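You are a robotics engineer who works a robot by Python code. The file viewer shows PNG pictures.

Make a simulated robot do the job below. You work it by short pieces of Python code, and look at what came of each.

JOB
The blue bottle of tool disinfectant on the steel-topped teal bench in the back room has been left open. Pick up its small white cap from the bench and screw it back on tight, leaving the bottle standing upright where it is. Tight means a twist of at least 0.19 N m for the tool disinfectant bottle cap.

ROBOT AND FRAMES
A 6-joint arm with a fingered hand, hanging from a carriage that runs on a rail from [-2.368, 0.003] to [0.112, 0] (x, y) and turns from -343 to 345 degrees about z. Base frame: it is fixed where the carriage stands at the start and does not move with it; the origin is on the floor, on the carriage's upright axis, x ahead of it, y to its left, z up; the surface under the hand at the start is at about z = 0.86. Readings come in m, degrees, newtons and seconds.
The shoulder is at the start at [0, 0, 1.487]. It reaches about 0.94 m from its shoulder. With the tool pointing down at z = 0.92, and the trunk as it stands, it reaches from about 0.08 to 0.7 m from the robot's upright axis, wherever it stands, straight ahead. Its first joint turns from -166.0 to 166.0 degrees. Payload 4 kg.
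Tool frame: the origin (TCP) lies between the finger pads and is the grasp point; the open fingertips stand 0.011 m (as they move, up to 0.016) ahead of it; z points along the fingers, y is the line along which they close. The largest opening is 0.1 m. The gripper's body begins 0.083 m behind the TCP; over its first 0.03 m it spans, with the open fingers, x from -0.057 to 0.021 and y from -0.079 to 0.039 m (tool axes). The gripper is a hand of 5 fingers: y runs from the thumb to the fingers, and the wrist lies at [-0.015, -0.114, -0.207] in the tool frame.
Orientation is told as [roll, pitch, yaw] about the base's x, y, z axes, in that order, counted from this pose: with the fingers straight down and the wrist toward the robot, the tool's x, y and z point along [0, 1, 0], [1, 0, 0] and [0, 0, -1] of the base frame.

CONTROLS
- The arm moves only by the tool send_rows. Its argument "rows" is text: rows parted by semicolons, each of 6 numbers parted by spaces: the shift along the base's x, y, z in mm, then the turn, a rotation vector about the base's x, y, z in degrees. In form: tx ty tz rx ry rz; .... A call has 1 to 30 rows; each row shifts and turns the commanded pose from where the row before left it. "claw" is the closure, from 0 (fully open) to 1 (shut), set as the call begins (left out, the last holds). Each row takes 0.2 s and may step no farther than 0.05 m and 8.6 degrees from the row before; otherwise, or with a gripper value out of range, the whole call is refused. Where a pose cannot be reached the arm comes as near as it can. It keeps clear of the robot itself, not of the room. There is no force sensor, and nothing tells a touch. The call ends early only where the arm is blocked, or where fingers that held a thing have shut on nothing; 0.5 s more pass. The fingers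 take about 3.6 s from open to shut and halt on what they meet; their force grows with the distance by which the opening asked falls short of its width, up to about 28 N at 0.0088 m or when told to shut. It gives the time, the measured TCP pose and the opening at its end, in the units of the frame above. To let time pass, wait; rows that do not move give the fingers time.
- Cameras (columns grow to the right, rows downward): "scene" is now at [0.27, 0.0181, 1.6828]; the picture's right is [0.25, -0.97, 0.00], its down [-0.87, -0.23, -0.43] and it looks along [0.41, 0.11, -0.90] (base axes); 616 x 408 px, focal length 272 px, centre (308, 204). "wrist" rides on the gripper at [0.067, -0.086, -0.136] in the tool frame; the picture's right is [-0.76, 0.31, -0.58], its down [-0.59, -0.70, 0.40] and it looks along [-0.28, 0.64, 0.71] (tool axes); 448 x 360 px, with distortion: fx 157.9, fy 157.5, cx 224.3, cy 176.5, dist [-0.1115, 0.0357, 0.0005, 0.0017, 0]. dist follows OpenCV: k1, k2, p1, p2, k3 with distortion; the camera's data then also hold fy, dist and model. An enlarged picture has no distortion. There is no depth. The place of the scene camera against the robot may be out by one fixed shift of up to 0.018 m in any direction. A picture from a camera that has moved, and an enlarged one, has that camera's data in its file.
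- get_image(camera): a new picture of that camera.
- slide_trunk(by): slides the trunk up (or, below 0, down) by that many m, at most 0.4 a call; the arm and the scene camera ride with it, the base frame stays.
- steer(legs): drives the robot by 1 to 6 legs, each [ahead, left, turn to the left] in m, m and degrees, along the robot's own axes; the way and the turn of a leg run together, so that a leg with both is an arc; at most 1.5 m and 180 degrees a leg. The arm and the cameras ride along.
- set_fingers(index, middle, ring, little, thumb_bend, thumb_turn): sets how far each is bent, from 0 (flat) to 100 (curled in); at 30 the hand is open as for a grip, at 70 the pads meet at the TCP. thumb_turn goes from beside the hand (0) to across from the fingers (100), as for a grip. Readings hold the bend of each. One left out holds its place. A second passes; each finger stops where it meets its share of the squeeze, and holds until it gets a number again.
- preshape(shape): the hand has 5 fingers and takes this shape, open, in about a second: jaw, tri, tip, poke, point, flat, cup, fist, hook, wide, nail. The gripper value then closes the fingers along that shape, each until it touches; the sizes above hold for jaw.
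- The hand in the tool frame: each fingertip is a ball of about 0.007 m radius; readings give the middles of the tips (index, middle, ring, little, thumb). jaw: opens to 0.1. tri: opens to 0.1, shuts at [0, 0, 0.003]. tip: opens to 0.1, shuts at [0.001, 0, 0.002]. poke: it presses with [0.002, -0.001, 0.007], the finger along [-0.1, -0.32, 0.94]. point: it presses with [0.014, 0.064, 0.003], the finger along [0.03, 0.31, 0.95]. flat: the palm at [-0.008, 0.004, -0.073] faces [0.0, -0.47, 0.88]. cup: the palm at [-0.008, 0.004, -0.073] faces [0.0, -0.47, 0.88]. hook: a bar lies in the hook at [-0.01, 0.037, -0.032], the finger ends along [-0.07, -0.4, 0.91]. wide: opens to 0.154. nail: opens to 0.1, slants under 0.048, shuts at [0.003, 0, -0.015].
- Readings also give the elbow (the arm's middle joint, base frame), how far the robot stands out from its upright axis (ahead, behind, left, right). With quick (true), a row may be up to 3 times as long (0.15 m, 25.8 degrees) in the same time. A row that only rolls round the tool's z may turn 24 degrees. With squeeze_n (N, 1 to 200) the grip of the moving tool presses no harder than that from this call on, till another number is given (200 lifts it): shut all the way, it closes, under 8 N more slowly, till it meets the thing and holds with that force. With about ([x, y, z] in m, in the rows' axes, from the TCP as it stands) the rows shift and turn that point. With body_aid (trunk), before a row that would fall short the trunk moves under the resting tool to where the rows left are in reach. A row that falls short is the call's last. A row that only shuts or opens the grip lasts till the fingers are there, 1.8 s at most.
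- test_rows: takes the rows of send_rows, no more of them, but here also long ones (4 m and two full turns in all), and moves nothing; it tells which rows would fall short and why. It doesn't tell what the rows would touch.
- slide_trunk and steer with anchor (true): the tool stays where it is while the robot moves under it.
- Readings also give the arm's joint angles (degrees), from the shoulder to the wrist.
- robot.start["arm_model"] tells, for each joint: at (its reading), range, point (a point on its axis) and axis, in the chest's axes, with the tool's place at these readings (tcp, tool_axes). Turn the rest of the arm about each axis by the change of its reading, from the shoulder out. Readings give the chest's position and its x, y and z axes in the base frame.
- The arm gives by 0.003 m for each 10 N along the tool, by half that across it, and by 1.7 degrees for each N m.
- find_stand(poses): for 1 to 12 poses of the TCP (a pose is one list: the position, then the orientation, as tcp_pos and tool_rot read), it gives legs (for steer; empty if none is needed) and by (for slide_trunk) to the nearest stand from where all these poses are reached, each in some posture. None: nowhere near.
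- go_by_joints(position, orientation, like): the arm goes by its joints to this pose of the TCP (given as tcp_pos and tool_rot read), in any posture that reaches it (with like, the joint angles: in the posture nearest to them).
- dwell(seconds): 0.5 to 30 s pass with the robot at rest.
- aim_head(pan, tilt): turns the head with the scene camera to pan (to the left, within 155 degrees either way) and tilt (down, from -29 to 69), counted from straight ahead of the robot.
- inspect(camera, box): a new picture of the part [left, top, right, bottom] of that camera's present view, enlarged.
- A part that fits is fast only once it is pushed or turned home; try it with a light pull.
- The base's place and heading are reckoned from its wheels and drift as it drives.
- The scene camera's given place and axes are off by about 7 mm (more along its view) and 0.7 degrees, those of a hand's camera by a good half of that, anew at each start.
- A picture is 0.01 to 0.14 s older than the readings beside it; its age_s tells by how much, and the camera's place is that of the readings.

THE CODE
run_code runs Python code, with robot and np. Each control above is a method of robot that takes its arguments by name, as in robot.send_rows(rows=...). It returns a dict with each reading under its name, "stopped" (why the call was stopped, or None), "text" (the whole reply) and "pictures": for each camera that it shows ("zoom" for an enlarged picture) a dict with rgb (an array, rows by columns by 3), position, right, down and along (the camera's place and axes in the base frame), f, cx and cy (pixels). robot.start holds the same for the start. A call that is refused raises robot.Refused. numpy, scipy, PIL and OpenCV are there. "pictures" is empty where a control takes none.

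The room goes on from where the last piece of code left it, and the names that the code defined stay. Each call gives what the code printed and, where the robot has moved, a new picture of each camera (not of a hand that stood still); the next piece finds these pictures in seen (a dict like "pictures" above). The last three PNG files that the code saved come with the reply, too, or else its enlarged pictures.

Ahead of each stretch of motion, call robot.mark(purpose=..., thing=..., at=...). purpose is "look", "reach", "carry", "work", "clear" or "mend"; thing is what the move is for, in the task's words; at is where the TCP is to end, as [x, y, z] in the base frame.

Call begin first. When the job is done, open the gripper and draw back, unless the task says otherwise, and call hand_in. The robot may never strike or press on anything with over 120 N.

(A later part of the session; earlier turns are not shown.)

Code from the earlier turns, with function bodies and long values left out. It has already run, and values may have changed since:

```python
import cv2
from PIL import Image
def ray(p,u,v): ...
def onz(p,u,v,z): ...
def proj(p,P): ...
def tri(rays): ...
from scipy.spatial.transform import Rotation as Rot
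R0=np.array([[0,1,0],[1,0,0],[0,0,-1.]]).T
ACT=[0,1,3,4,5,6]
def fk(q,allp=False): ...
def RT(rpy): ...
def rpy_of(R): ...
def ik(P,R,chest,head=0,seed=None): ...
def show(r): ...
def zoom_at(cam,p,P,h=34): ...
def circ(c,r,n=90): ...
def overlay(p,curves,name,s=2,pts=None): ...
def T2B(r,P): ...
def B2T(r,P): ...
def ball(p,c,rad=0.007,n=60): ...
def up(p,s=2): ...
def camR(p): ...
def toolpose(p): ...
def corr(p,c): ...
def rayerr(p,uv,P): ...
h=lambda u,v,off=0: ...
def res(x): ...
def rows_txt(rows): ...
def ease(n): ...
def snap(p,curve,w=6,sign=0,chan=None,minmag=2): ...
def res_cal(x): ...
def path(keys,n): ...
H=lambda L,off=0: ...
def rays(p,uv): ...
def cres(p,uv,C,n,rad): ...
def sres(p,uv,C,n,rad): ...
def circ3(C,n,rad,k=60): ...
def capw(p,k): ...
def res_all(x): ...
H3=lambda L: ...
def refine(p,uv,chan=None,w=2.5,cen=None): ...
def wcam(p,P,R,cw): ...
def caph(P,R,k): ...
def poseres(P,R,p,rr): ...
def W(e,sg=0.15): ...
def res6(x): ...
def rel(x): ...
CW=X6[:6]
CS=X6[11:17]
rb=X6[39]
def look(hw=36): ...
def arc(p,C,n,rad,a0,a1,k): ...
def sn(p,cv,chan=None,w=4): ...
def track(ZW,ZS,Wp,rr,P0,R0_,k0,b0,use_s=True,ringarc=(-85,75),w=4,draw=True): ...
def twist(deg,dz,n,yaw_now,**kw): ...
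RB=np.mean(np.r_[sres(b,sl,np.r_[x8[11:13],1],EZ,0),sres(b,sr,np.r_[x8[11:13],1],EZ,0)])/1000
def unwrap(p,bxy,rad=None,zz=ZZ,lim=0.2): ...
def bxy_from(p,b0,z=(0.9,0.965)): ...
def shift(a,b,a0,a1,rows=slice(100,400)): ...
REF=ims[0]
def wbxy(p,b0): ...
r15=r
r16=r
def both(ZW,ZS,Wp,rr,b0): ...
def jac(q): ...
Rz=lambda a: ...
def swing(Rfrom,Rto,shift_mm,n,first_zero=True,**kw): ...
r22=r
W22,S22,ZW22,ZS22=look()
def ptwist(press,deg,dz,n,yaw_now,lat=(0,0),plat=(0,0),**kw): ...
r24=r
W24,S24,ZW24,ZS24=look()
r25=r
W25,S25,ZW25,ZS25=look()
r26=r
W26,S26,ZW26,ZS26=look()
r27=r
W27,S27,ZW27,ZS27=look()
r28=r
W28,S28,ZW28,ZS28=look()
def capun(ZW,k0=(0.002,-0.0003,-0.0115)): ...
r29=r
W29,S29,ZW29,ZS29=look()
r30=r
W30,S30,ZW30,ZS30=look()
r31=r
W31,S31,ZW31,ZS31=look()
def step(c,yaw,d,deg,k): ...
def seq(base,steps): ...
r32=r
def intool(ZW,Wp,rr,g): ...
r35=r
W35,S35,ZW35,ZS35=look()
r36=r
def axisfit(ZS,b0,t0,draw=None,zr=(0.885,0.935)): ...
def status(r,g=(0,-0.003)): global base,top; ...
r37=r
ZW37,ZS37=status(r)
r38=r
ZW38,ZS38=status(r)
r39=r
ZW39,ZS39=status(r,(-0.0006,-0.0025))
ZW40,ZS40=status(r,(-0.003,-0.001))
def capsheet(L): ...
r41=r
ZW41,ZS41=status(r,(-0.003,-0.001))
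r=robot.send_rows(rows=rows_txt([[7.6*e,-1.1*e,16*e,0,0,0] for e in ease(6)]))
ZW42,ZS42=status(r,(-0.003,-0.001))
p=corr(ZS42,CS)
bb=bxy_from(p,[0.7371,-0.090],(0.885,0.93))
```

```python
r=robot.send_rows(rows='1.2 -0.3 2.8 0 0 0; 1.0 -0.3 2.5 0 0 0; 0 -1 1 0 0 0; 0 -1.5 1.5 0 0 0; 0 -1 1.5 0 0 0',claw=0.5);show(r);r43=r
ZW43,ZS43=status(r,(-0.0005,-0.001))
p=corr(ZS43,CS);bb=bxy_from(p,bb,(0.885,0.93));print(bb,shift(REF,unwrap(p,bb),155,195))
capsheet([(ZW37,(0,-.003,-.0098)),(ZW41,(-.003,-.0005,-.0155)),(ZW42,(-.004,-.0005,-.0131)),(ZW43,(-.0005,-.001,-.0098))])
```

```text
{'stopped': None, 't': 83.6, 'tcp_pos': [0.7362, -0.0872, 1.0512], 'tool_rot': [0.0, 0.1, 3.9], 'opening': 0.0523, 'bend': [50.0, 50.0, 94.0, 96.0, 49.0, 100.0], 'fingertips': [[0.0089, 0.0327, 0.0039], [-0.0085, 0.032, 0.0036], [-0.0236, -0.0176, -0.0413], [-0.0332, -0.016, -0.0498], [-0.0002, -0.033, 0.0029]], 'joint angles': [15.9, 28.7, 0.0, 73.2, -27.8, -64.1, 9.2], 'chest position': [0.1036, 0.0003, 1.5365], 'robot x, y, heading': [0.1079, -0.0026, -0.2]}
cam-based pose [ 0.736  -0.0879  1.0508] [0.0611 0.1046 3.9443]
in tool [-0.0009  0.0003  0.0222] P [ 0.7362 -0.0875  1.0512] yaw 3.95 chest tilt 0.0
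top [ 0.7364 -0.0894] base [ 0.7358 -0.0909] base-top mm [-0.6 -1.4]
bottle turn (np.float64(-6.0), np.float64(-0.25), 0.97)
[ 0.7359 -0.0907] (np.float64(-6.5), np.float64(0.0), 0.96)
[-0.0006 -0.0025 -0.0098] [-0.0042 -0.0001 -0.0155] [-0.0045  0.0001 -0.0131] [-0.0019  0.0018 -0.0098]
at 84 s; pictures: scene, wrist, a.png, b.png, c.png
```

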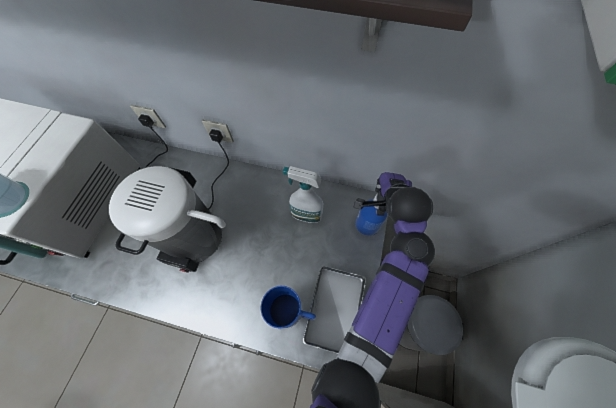

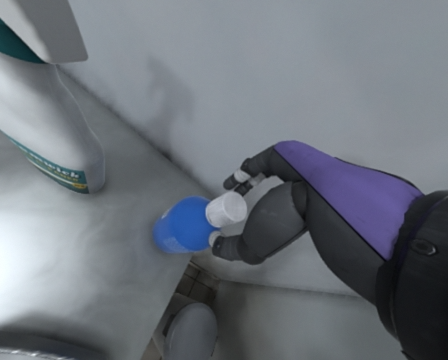

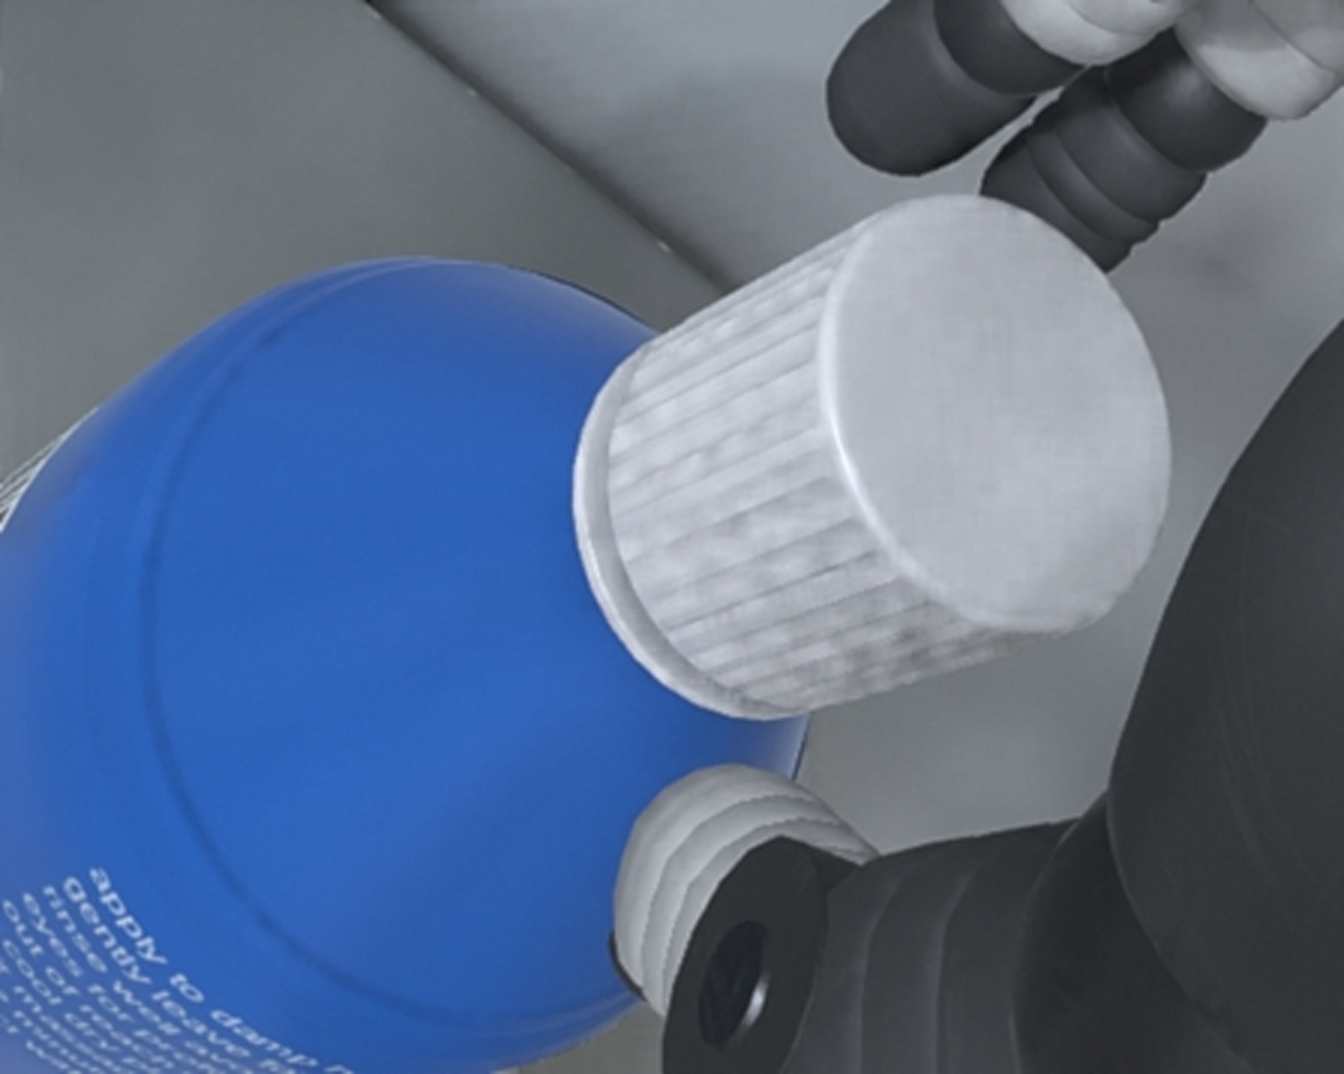

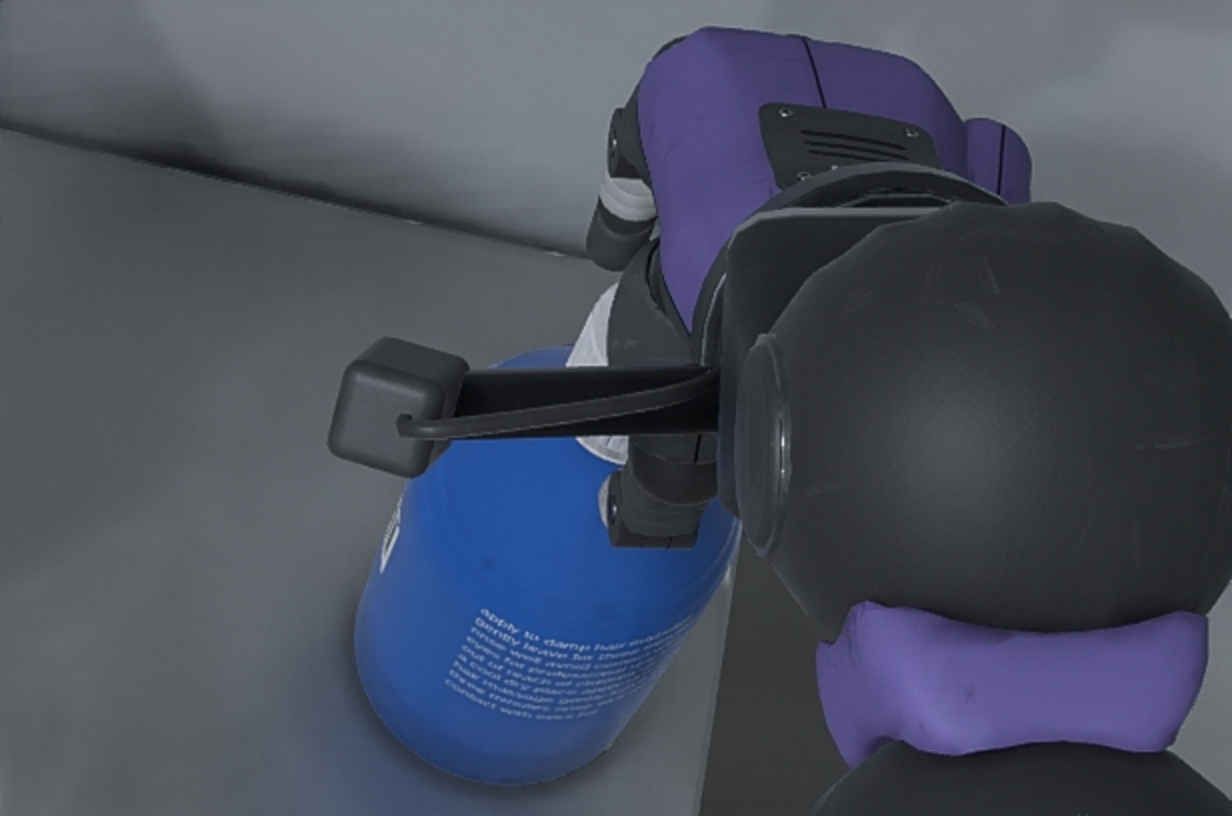

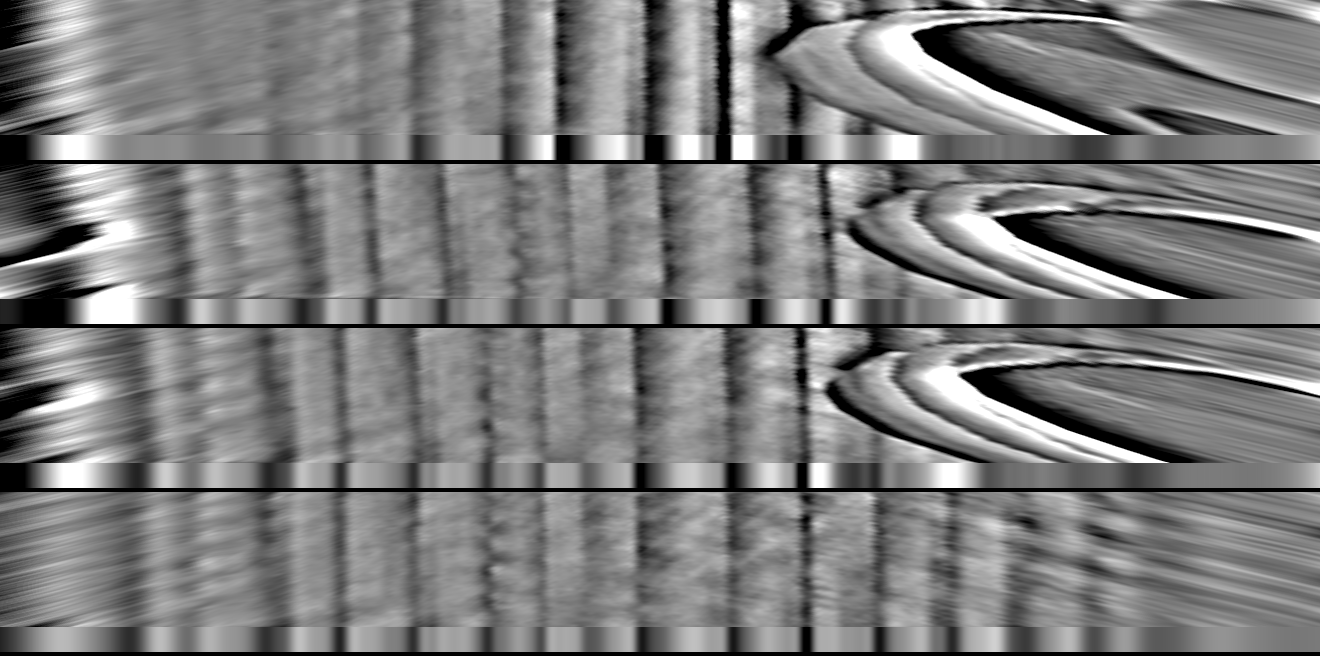

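```python
def relsheet(ZW,rr,g):
    R=Rot.from_matrix([toolpose(ZW)[1],RT(rr['tool_rot'])]).mean().as_matrix();yaw=rpy_of(R)[2]
    R=Rz(-yaw).as_matrix()@R;pf=fk(np.array(rr['joint angles']))[0]
    P=np.array([0,0,(toolpose(ZW)[0][2]+rr['tcp_pos'][2]+pf[2]+rr['chest position'][2]+.0015)/3]);a=wcam(ZW,P,R,CW)
    c=wbxy(a,(R@[*g,0.02])[:2]);c=wbxy(a,c)
    def un(rad,zz):
        A,Z=np.meshgrid(np.radians(np.arange(90,200,0.1)),zz)
        uv=proj(a,np.c_[c[0]+rad*np.cos(A).ravel(),c[1]+rad*np.sin(A).ravel(),Z.ravel()]).astype(np.float32).reshape(*A.shape,2)
        return cv2.remap(a['rgb'][...,0].astype(np.float32),uv[...,0],uv[...,1],cv2.INTER_CUBIC)
    lg=np.log(un(rb,np.arange(1.059,1.036,-0.0003)).clip(1)+5);hp=(lg-cv2.GaussianBlur(lg,(0,0),sigmaX=40,sigmaY=2))
    capim=np.clip(128+cv2.resize(hp,(hp.shape[1],24),interpolation=cv2.INTER_AREA)*900,0,255)
    tx=np.clip(un(RB,np.arange(0.990,0.962,-0.0006))*1.6,0,255)
    return np.vstack([capim,tx,np.full((2,tx.shape[1]),255)]).astype(np.uint8)
L=[('22',ZW22,r22,(0,-.005)),('24',ZW24,r24,(.002,0)),('25',ZW25,r25,(.002,0)),('26',ZW26,r26,(.003,0)),('27',ZW27,r27,(.003,0)),('28',ZW28,r28,(.003,-.001)),('29',ZW29,r29,(.003,.002)),('30',ZW30,r30,(.003,.002)),('31',ZW31,r31,(.003,.002)),('35',ZW35,r35,(-.001,-.003)),('37',ZW37,r37,(0,-.003)),('39',ZW39,r39,(-.0026,-.001)),('41',ZW41,r41,(-.004,-.001)),('43',ZW43,r43,(-.001,0))]
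out=[]
for nm,Z,rr,g in L:
    im=np.ascontiguousarray(relsheet(Z,rr,g));cv2.putText(im,nm,(2,60),0,0.7,255,2);out.append(im)
Image.fromarray(np.vstack(out)).save('c.png')
```

```text
at 84 s; pictures: c.png
```

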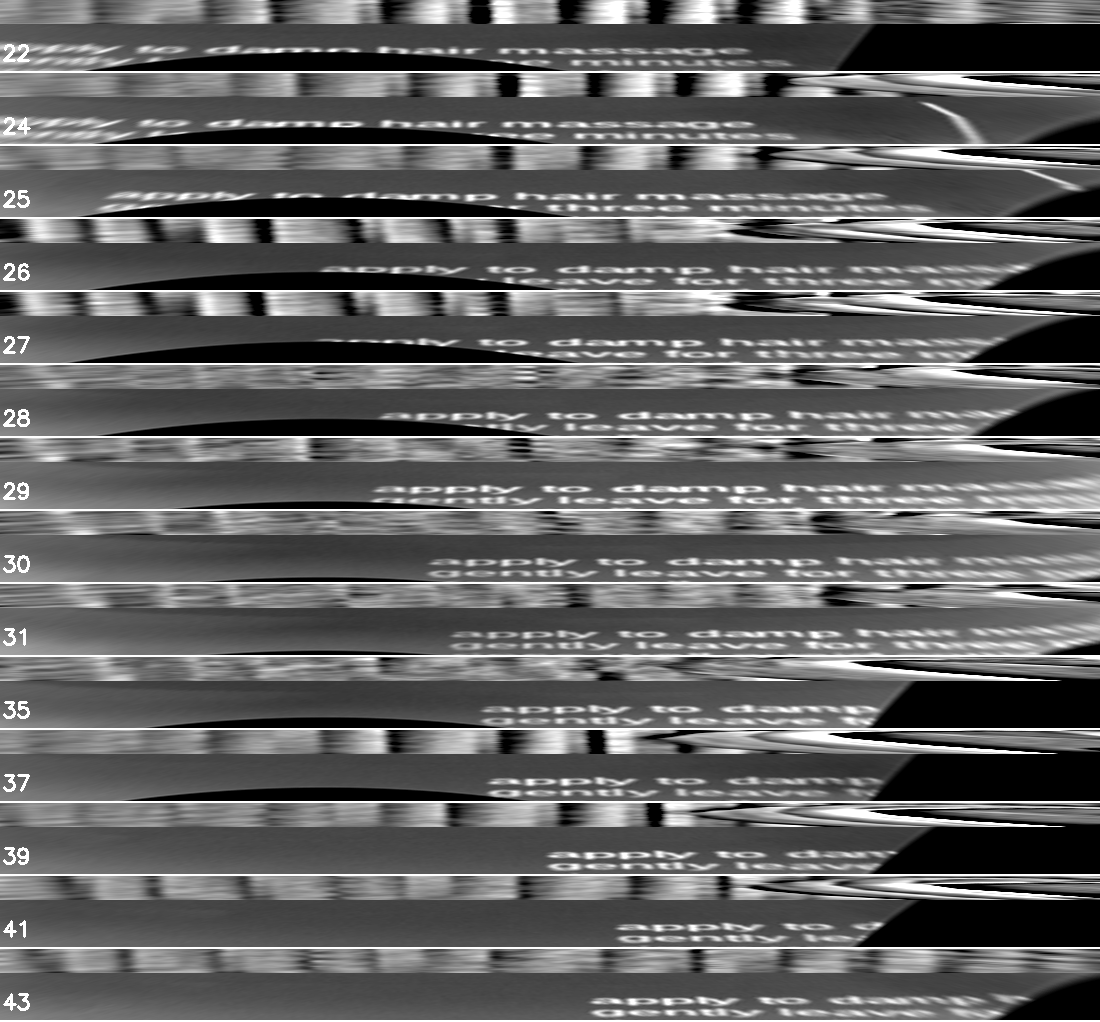

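```python
for nm,a,b,d,k in (('31-32',r31,r32,[5.5,-.3,14.5],[0,.0057,.004]),('41-43',r41,r43,[9.8,-5.2,25.3],[-.004,.001,.004]),('38-36',r38,r36,[9.9,-3.7,19],[-.0008,0,.004]),('15-16',r15,r16,[0,0,4.8],[.002,-.003,.004])):
    qa=np.array(a['joint angles']);qb=np.array(b['joint angles']);J=jac(qa);pb,Rb=fk(qb)
    U,_,Vt=np.linalg.svd(Rb);Rb=U@Vt
    qc,e=ik(pb-np.array(d)/1000,Rb,np.zeros(3),0,qa);dq=(qa-qc)[ACT];Jm=jac((qa+qc)/2)
    off=Rb@k;tau=J.T@np.r_[0,0,1,np.cross(off,[0,0,1])];dx=Jm@np.radians(dq)
    print(nm,'dq',dq.round(2),'dx',(dx[:3]*1000).round(1),np.degrees(dx[3:]).round(2));print('   tau/N',tau.round(3),'axis z',J[5].round(2),'yaw per N per (deg/Nm) of the wrist',round(float(tau[3:]@J[5,3:]),4))
```

```text
31-32 dq [-0.06  0.49  1.02  0.64  0.02 -1.42] dx [ 6.7  0.6 10.9] [-0.19 -0.71  0.56]
   tau/N [-0.     0.62   0.312  0.026  0.122  0.009] axis z [-1.    0.    0.   -0.99  0.13 -0.79] yaw per N per (deg/Nm) of the wrist -0.0173
41-43 dq [ 0.03  0.69  1.91 -1.2  -0.73  0.83] dx [ 8.4 -0.3 20.1] [-0.5  -1.69  0.44]
   tau/N [-0.     0.633  0.432  0.016  0.12   0.006] axis z [-1.   -0.    0.   -0.98  0.09 -0.78] yaw per N per (deg/Nm) of the wrist -0.0108
38-36 dq [ 0.06  0.72  1.17 -1.65 -0.27  1.85] dx [ 5.4 -0.2 14.3] [-0.01 -0.87  0.11]
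   tau/N [0.    0.615 0.344 0.007 0.117 0.008] axis z [-1.    0.    0.   -1.    0.04 -0.79] yaw per N per (deg/Nm) of the wrist -0.0096
15-16 dq [ 0.04  0.29  0.3   0.19 -0.16 -0.46] dx [2.7 0.1 4.4] [ 0.11 -0.25  0.11]
   tau/N [-0.     0.62   0.299  0.031  0.108  0.009] axis z [-1.    0.   -0.   -0.99  0.16 -0.8 ] yaw per N per (deg/Nm) of the wrist -0.0204
at 84 s; pictures: none, as the robot has not moved
```

```python
robot.mark(purpose='work',thing='small white cap',at=[0.739,-0.088,1.05])
KAX=np.array([-0.0009,0.0022,0.004]);KN=np.array([0.0,-0.0013,0.004])
sh=(Rz(32).as_matrix()@R0@(KAX-KN))*1000;sh[2]=2.5
r=swing(Rz(4),Rz(32),sh,6,first_zero=False)
r=robot.set_fingers(thumb_turn=95);show(r);r44=r;print(r['text'])
ZW44,ZS44=status(r,(0,-0.003))
```

```text
{'stopped': None, 't': 85.2, 'tcp_pos': [0.7391, -0.0871, 1.0528], 'tool_rot': [-0.4, 0.0, 31.9], 'opening': 0.0523, 'bend': [50.0, 50.0, 93.0, 96.0, 49.0, 100.0], 'fingertips': [[0.0089, 0.0327, 0.0039], [-0.0085, 0.032, 0.0036], [-0.0235, -0.0157, -0.0405], [-0.034, -0.0145, -0.0498], [-0.0002, -0.033, 0.0029]], 'joint angles': [22.9, 41.4, 0.0, 51.7, -57.9, -54.7, 3.8], 'chest position': [0.1036, 0.0003, 1.5365], 'robot x, y, heading': [0.1078, -0.0026, -0.2]}
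{'stopped': None, 't': 86.1, 'tcp_pos': [0.7392, -0.0871, 1.0528], 'tool_rot': [-0.4, 0.1, 31.9], 'opening': 0.0515, 'bend': [50.0, 50.0, 93.0, 96.0, 49.0, 96.0], 'fingertips': [[0.0089, 0.0327, 0.0039], [-0.0085, 0.032, 0.0036], [-0.0235, -0.0157, -0.0405], [-0.034, -0.0145, -0.0498], [0.0059, -0.0343, 0.0034]], 'joint angles': [22.9, 41.4, 0.0, 51.6, -57.8, -54.7, 3.8], 'chest position': [0.1037, 0.0003, 1.5365], 'robot x, y, heading': [0.1079, -0.0026, -0.2]}
t: 86.1
tcp_pos: [0.7392, -0.0871, 1.0528]
tool_rot: [-0.4, 0.1, 31.9]
opening: 0.0515
shape: fingers
bend: [50.0, 50.0, 93.0, 96.0, 49.0, 96.0]
fingertips: [[0.0089, 0.0327, 0.0039], [-0.0085, 0.032, 0.0036], [-0.0235, -0.0157, -0.0405], [-0.034, -0.0145, -0.0498], [0.0059, -0.0343, 0.0034]]
joint angles: [22.9, 41.4, 0.0, 51.6, -57.8, -54.7, 3.8]
elbow: [0.3544, -0.1059, 1.2809]
trunk travel left (down, up): [-0.489, 0.111]
robot x, y, heading: [0.1079, -0.0026, -0.2]
stands out: [0.699, 0.098, 0.094, 0.257]
chest position: [0.1037, 0.0003, 1.5365]
chest axes: [[1.0, 0.0, 0.0], [0.0, 1.0, 0.0], [0.0, 0.0, 1.0]]
head pan, tilt: [14.5, 64.6]
cam-based pose [ 0.7399 -0.088   1.0522] [-0.2361  0.0877 31.8403]
in tool [-0.     -0.0039  0.0242] P [ 0.74   -0.0874  1.0532] yaw 31.86 chest tilt 0.0
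top [ 0.7362 -0.0891] base [ 0.7359 -0.0909] base-top mm [-0.4 -1.8]
bottle turn (np.float64(-6.0), np.float64(-0.5), 0.97)
at 86 s; pictures: scene, wrist, a.png, b.png
```

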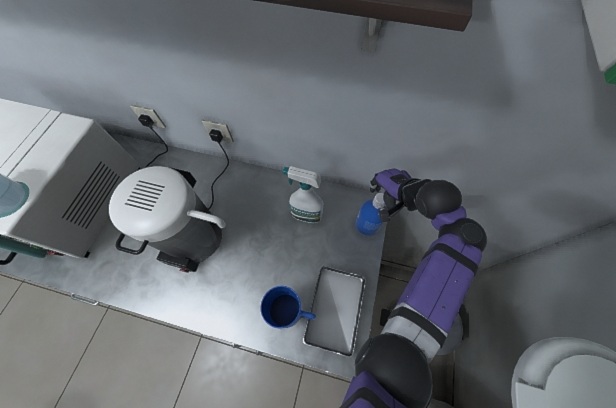

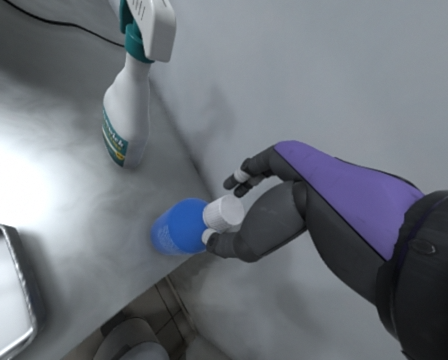

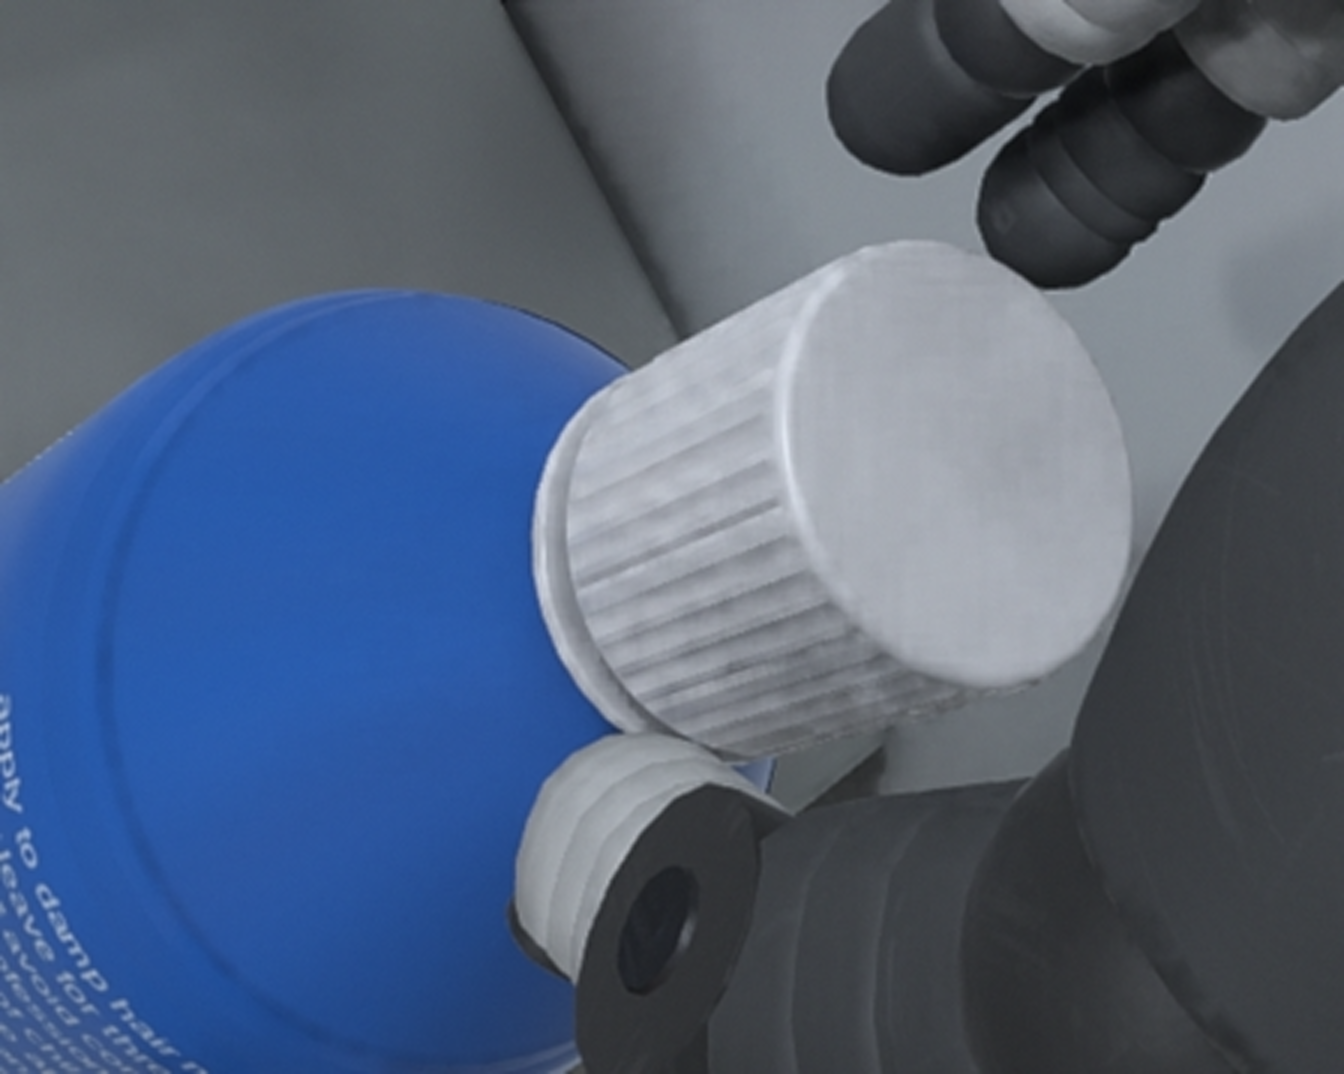

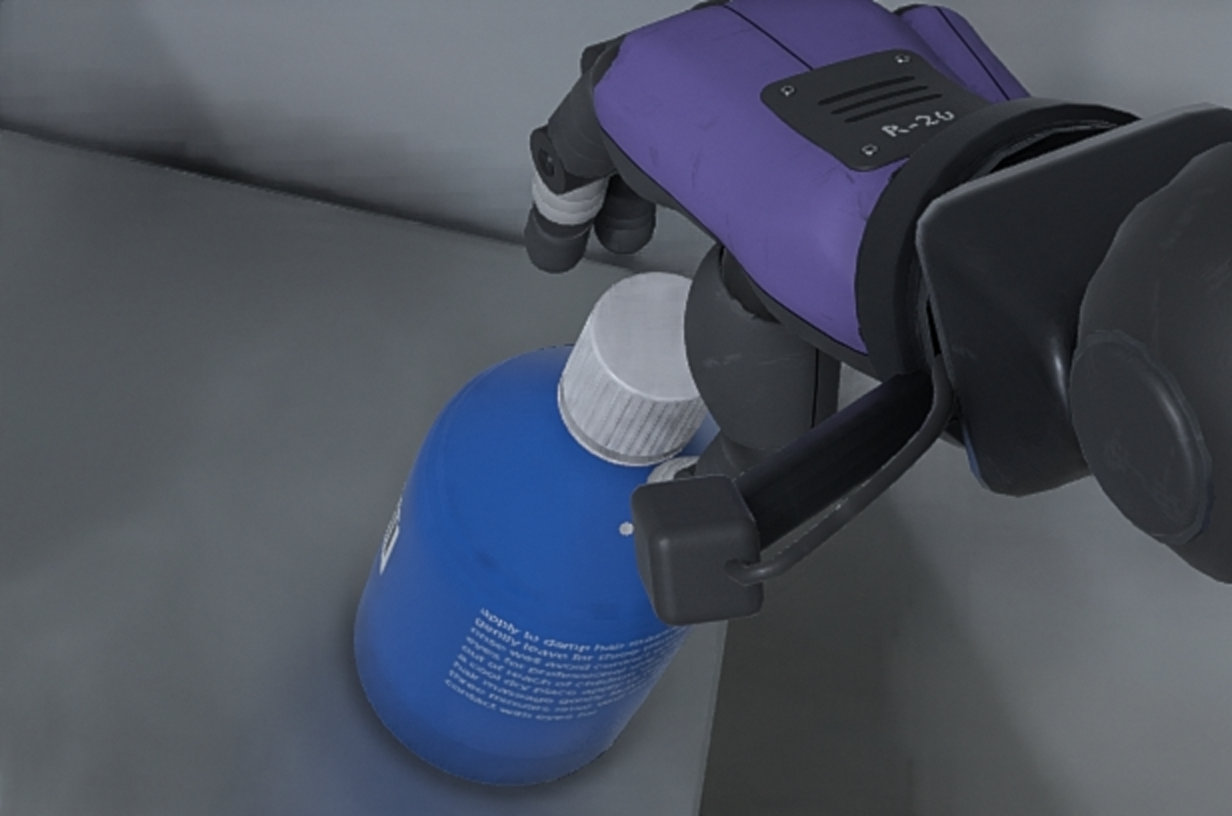

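```python
d=Rz(32).as_matrix()@R0@np.array([-0.8,-0.4,0])
r=robot.send_rows(rows=rows_txt([[*d,0,0,0]]),squeeze_n=13);show(r)
r=robot.set_fingers(index=72,middle=72,thumb_bend=72);show(r);r45=r;print(r['shape'])
ZW45,ZS45=status(r,(0.001,-0.003))
```

```text
{'stopped': None, 't': 86.6, 'tcp_pos': [0.7388, -0.0883, 1.0538], 'tool_rot': [-0.4, 0.1, 31.9], 'opening': 0.0515, 'bend': [50.0, 50.0, 93.0, 96.0, 49.0, 96.0], 'fingertips': [[0.0089, 0.0327, 0.0039], [-0.0085, 0.032, 0.0036], [-0.0235, -0.0157, -0.0405], [-0.034, -0.0145, -0.0498], [0.0059, -0.0343, 0.0034]], 'joint angles': [22.9, 41.5, 0.0, 51.4, -57.8, -54.7, 3.6], 'chest position': [0.1037, 0.0003, 1.5365], 'robot x, y, heading': [0.1079, -0.0026, -0.2]}
{'stopped': None, 't': 87.8, 'tcp_pos': [0.741, -0.0884, 1.054], 'tool_rot': [-0.4, 0.0, 31.9], 'opening': 0.0253, 'bend': [50.0, 52.0, 93.0, 96.0, 69.0, 97.0], 'fingertips': [[0.0073, 0.0307, 0.0048], [-0.013, 0.0269, 0.0069], [-0.0235, -0.0157, -0.0405], [-0.034, -0.0145, -0.0498], [0.0076, -0.0097, 0.0035]], 'joint angles': [23.0, 41.5, 0.0, 51.5, -57.9, -54.6, 3.7], 'chest position': [0.1037, 0.0002, 1.5365], 'robot x, y, heading': [0.1079, -0.0026, -0.2]}
fingers
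cam-based pose [ 0.7415 -0.0886  1.053 ] [-0.2917 -0.09   31.8827]
in tool [ 0.001  -0.003   0.0251] P [ 0.7412 -0.0884  1.0541] yaw 31.9 chest tilt 0.0001
top [ 0.7387 -0.0896] base [ 0.7371 -0.0864] base-top mm [-1.6  3.2]
bottle turn (np.float64(-42.0), np.float64(1.5), 0.25)
at 88 s; pictures: scene, wrist, a.png, b.png
```

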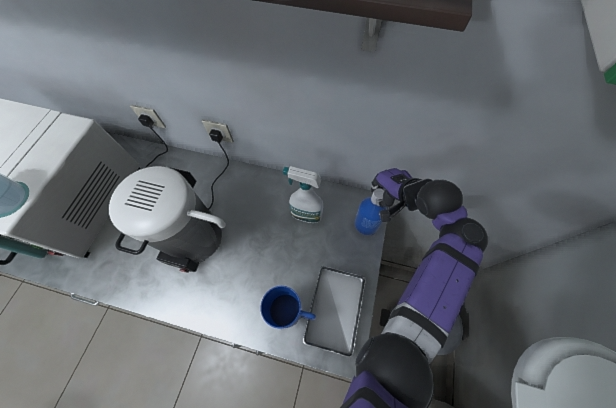

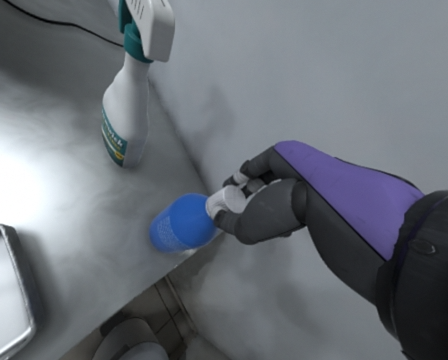

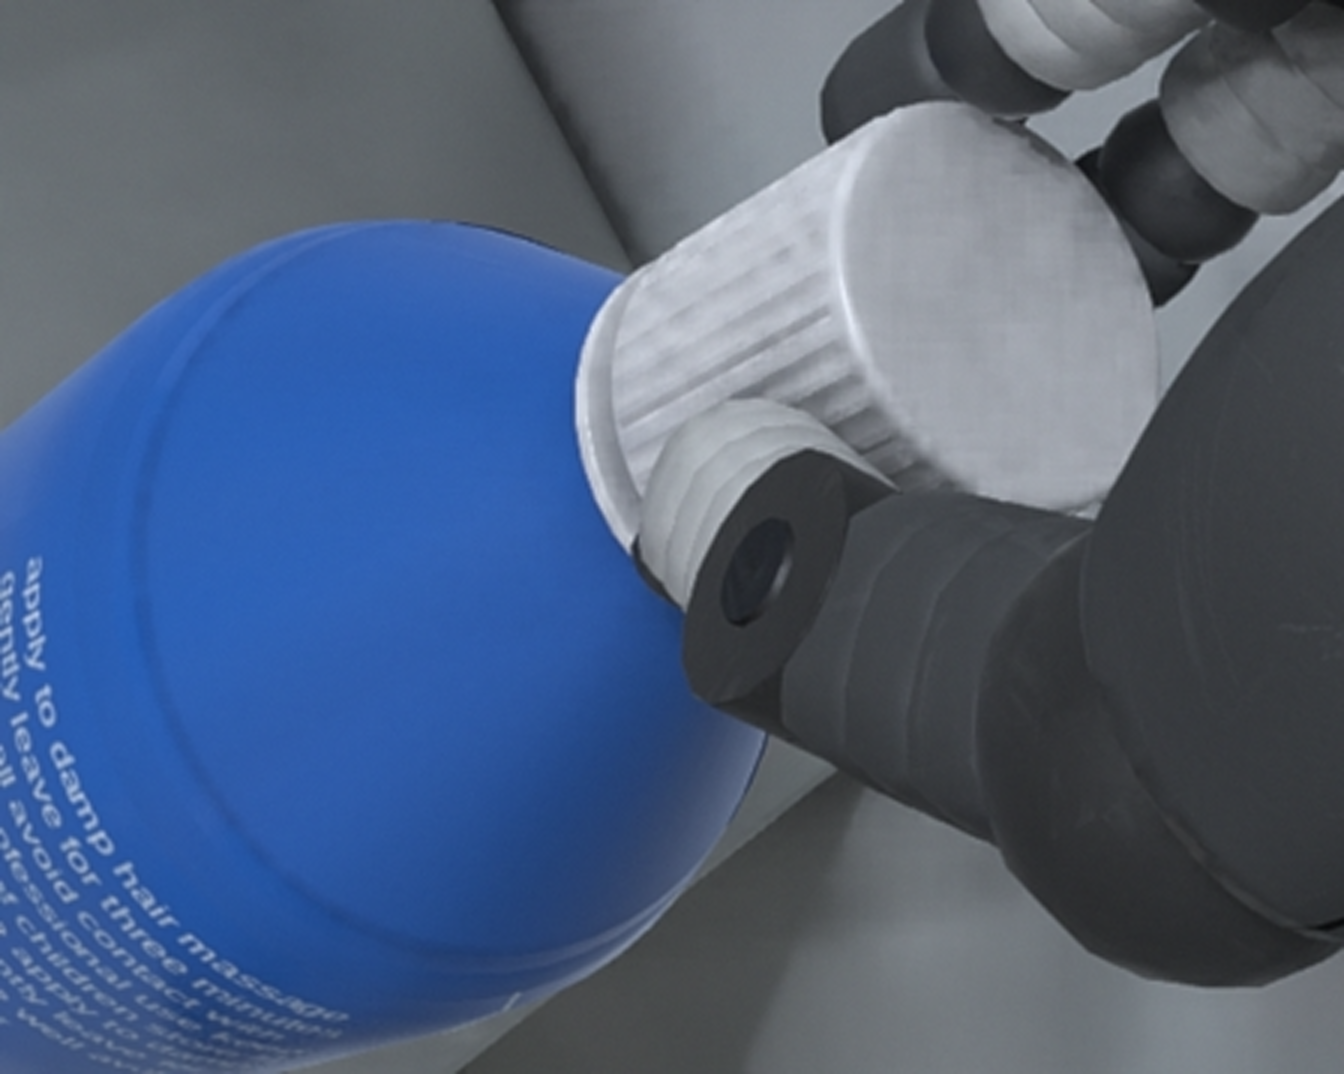

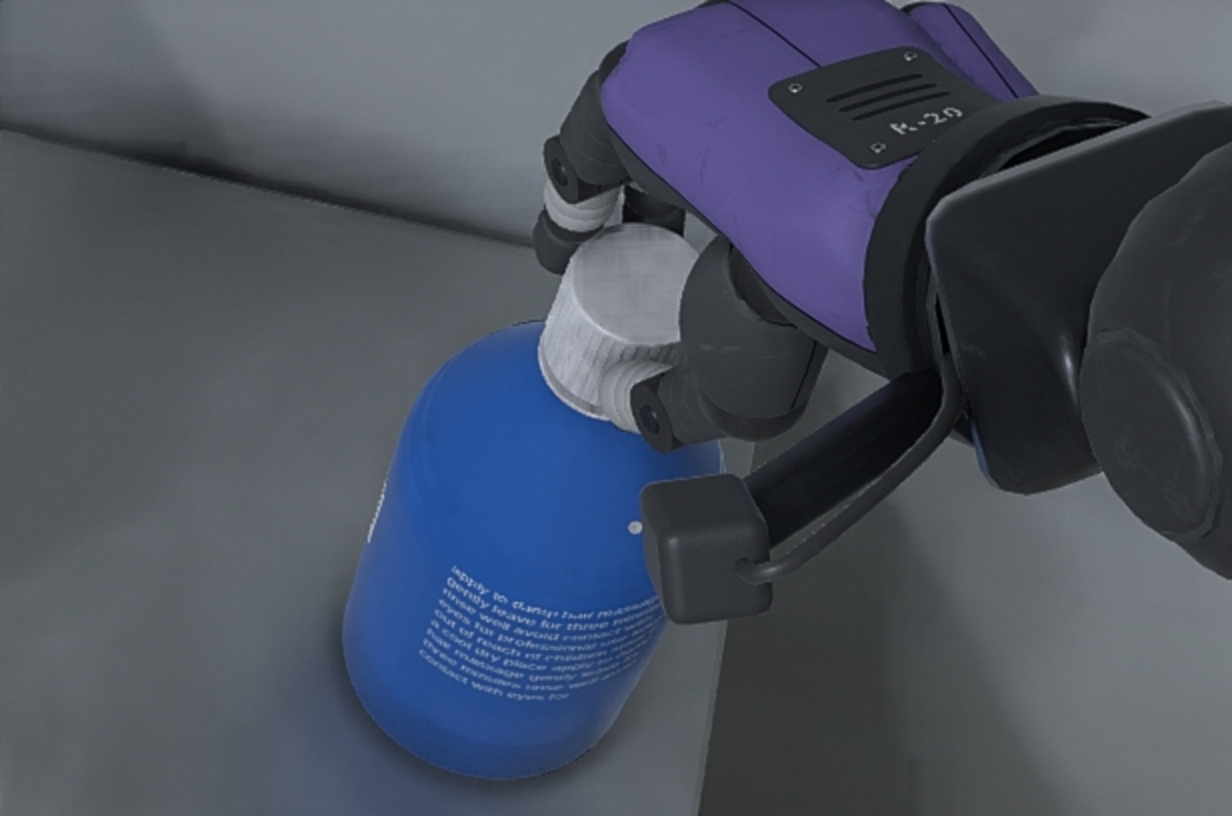

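```python
k,P,R=intool(ZW45,ZW45,r45,(-0.001,0.007));print(k,P)
k,P,R=intool(ZW45,ZW45,r45,k[:2]);print(k,P)
top,base=axisfit(ZS45,[.7371,-.0864],(P+R@[k[0],k[1]+.0019,0])[:2]-[.0012,.001],'b.png')
top,base=axisfit(ZS45,base,top,'b.png')
print(shift(REF,unwrap(corr(ZS45,CS),(top+base)/2),155,195))
axisfit(ZS44,[.7359,-.0909],[.7362,-.0891],'a.png');
```

```text
[0.0011 0.0081 0.0251] [ 0.7413 -0.0884  1.0541]
[0.0011 0.0081 0.0251] [ 0.7413 -0.0884  1.0541]
top [ 0.7467 -0.0837] base [ 0.736  -0.0877] base-top mm [-10.7  -4. ]
top [ 0.7467 -0.0837] base [ 0.736  -0.0877] base-top mm [-10.7  -4. ]
(np.float64(-11.75), np.float64(-0.5), 0.44)
top [ 0.7364 -0.0898] base [ 0.7359 -0.0908] base-top mm [-0.6 -1. ]
at 88 s; pictures: b.png, a.png
```

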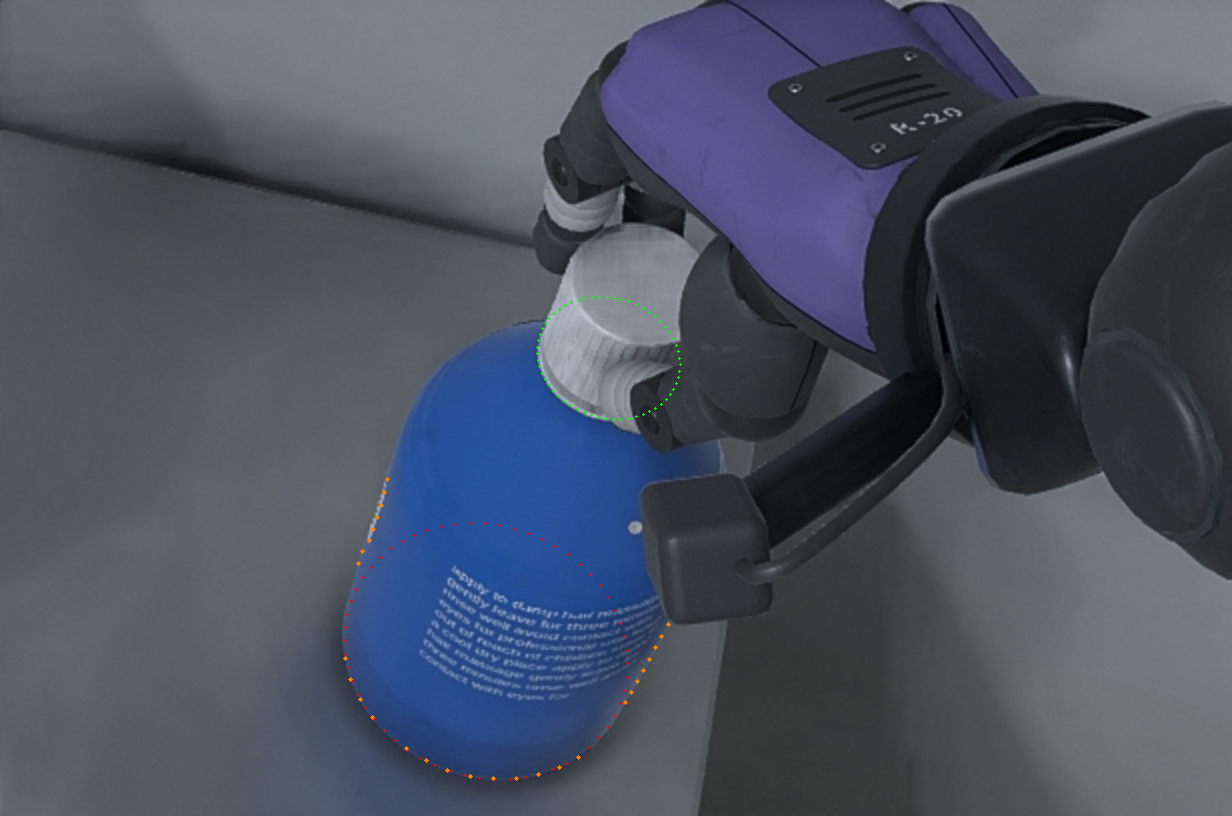

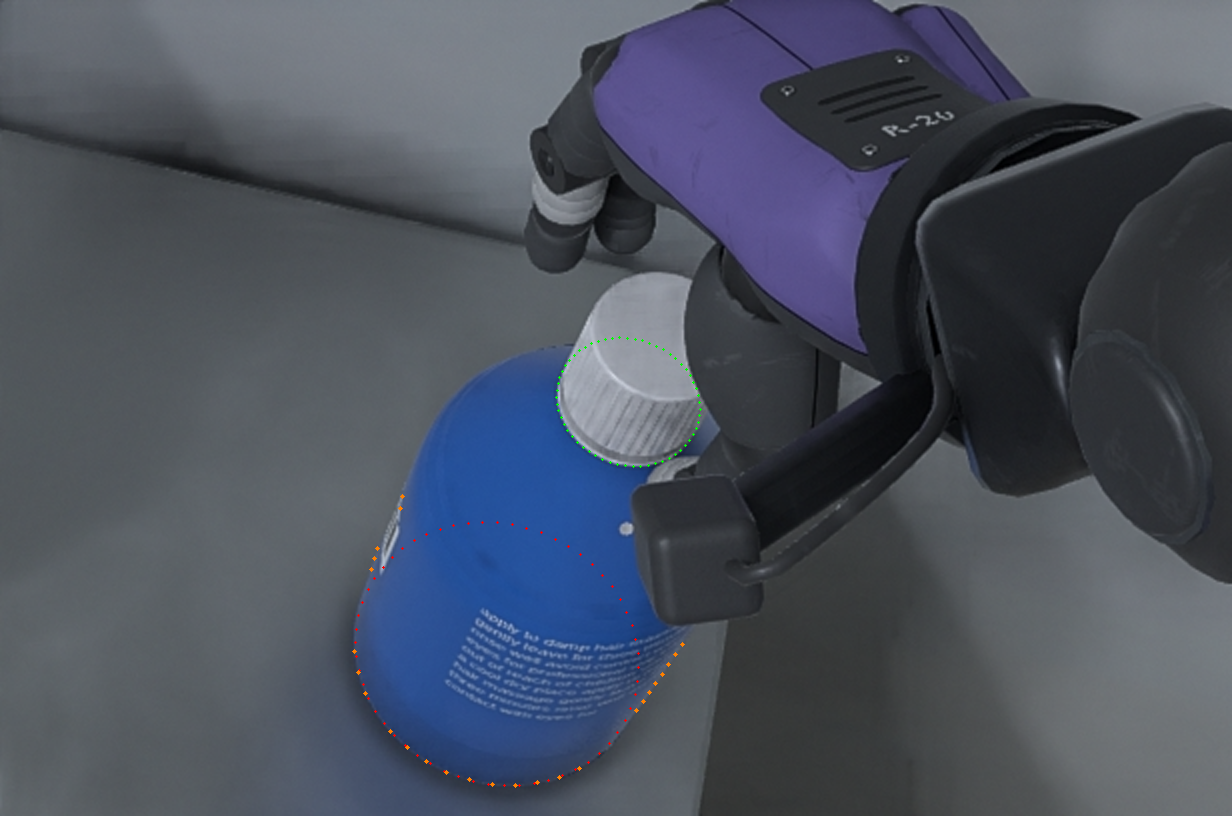

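```python
rows=[[-11.6*e,-3.8*e,-3.0*e,0,0,0] for e in ease(5)]+[[-0.9,0,-2.2,0,0,0]]
r=robot.send_rows(rows=rows_txt(rows));show(r);r46=r
ZW46,ZS46=status(r,(0.0005,0.0085))
```

```text
{'stopped': None, 't': 89.6, 'tcp_pos': [0.7291, -0.0916, 1.0518], 'tool_rot': [-0.4, -0.4, 31.9], 'opening': 0.0253, 'bend': [48.0, 52.0, 93.0, 96.0, 72.0, 96.0], 'fingertips': [[0.0079, 0.0329, 0.0053], [-0.013, 0.0269, 0.0069], [-0.0235, -0.0157, -0.0405], [-0.034, -0.0145, -0.0498], [0.011, -0.0071, 0.0019]], 'joint angles': [24.0, 39.4, 0.0, 54.8, -60.3, -54.9, 5.4], 'chest position': [0.104, 0.0004, 1.5365], 'robot x, y, heading': [0.1079, -0.0026, -0.2]}
cam-based pose [ 0.7275 -0.0921  1.0513] [-0.3182 -0.3983 31.8632]
in tool [0.0025 0.0095 0.0227] P [ 0.7286 -0.0915  1.0517] yaw 31.9 chest tilt 0.0005
top [ 0.7355 -0.0844] base [ 0.7352 -0.085 ] base-top mm [-0.4 -0.7]
bottle turn (np.float64(-17.5), np.float64(0.0), 0.96)
at 90 s; pictures: scene, wrist, a.png, b.png
```

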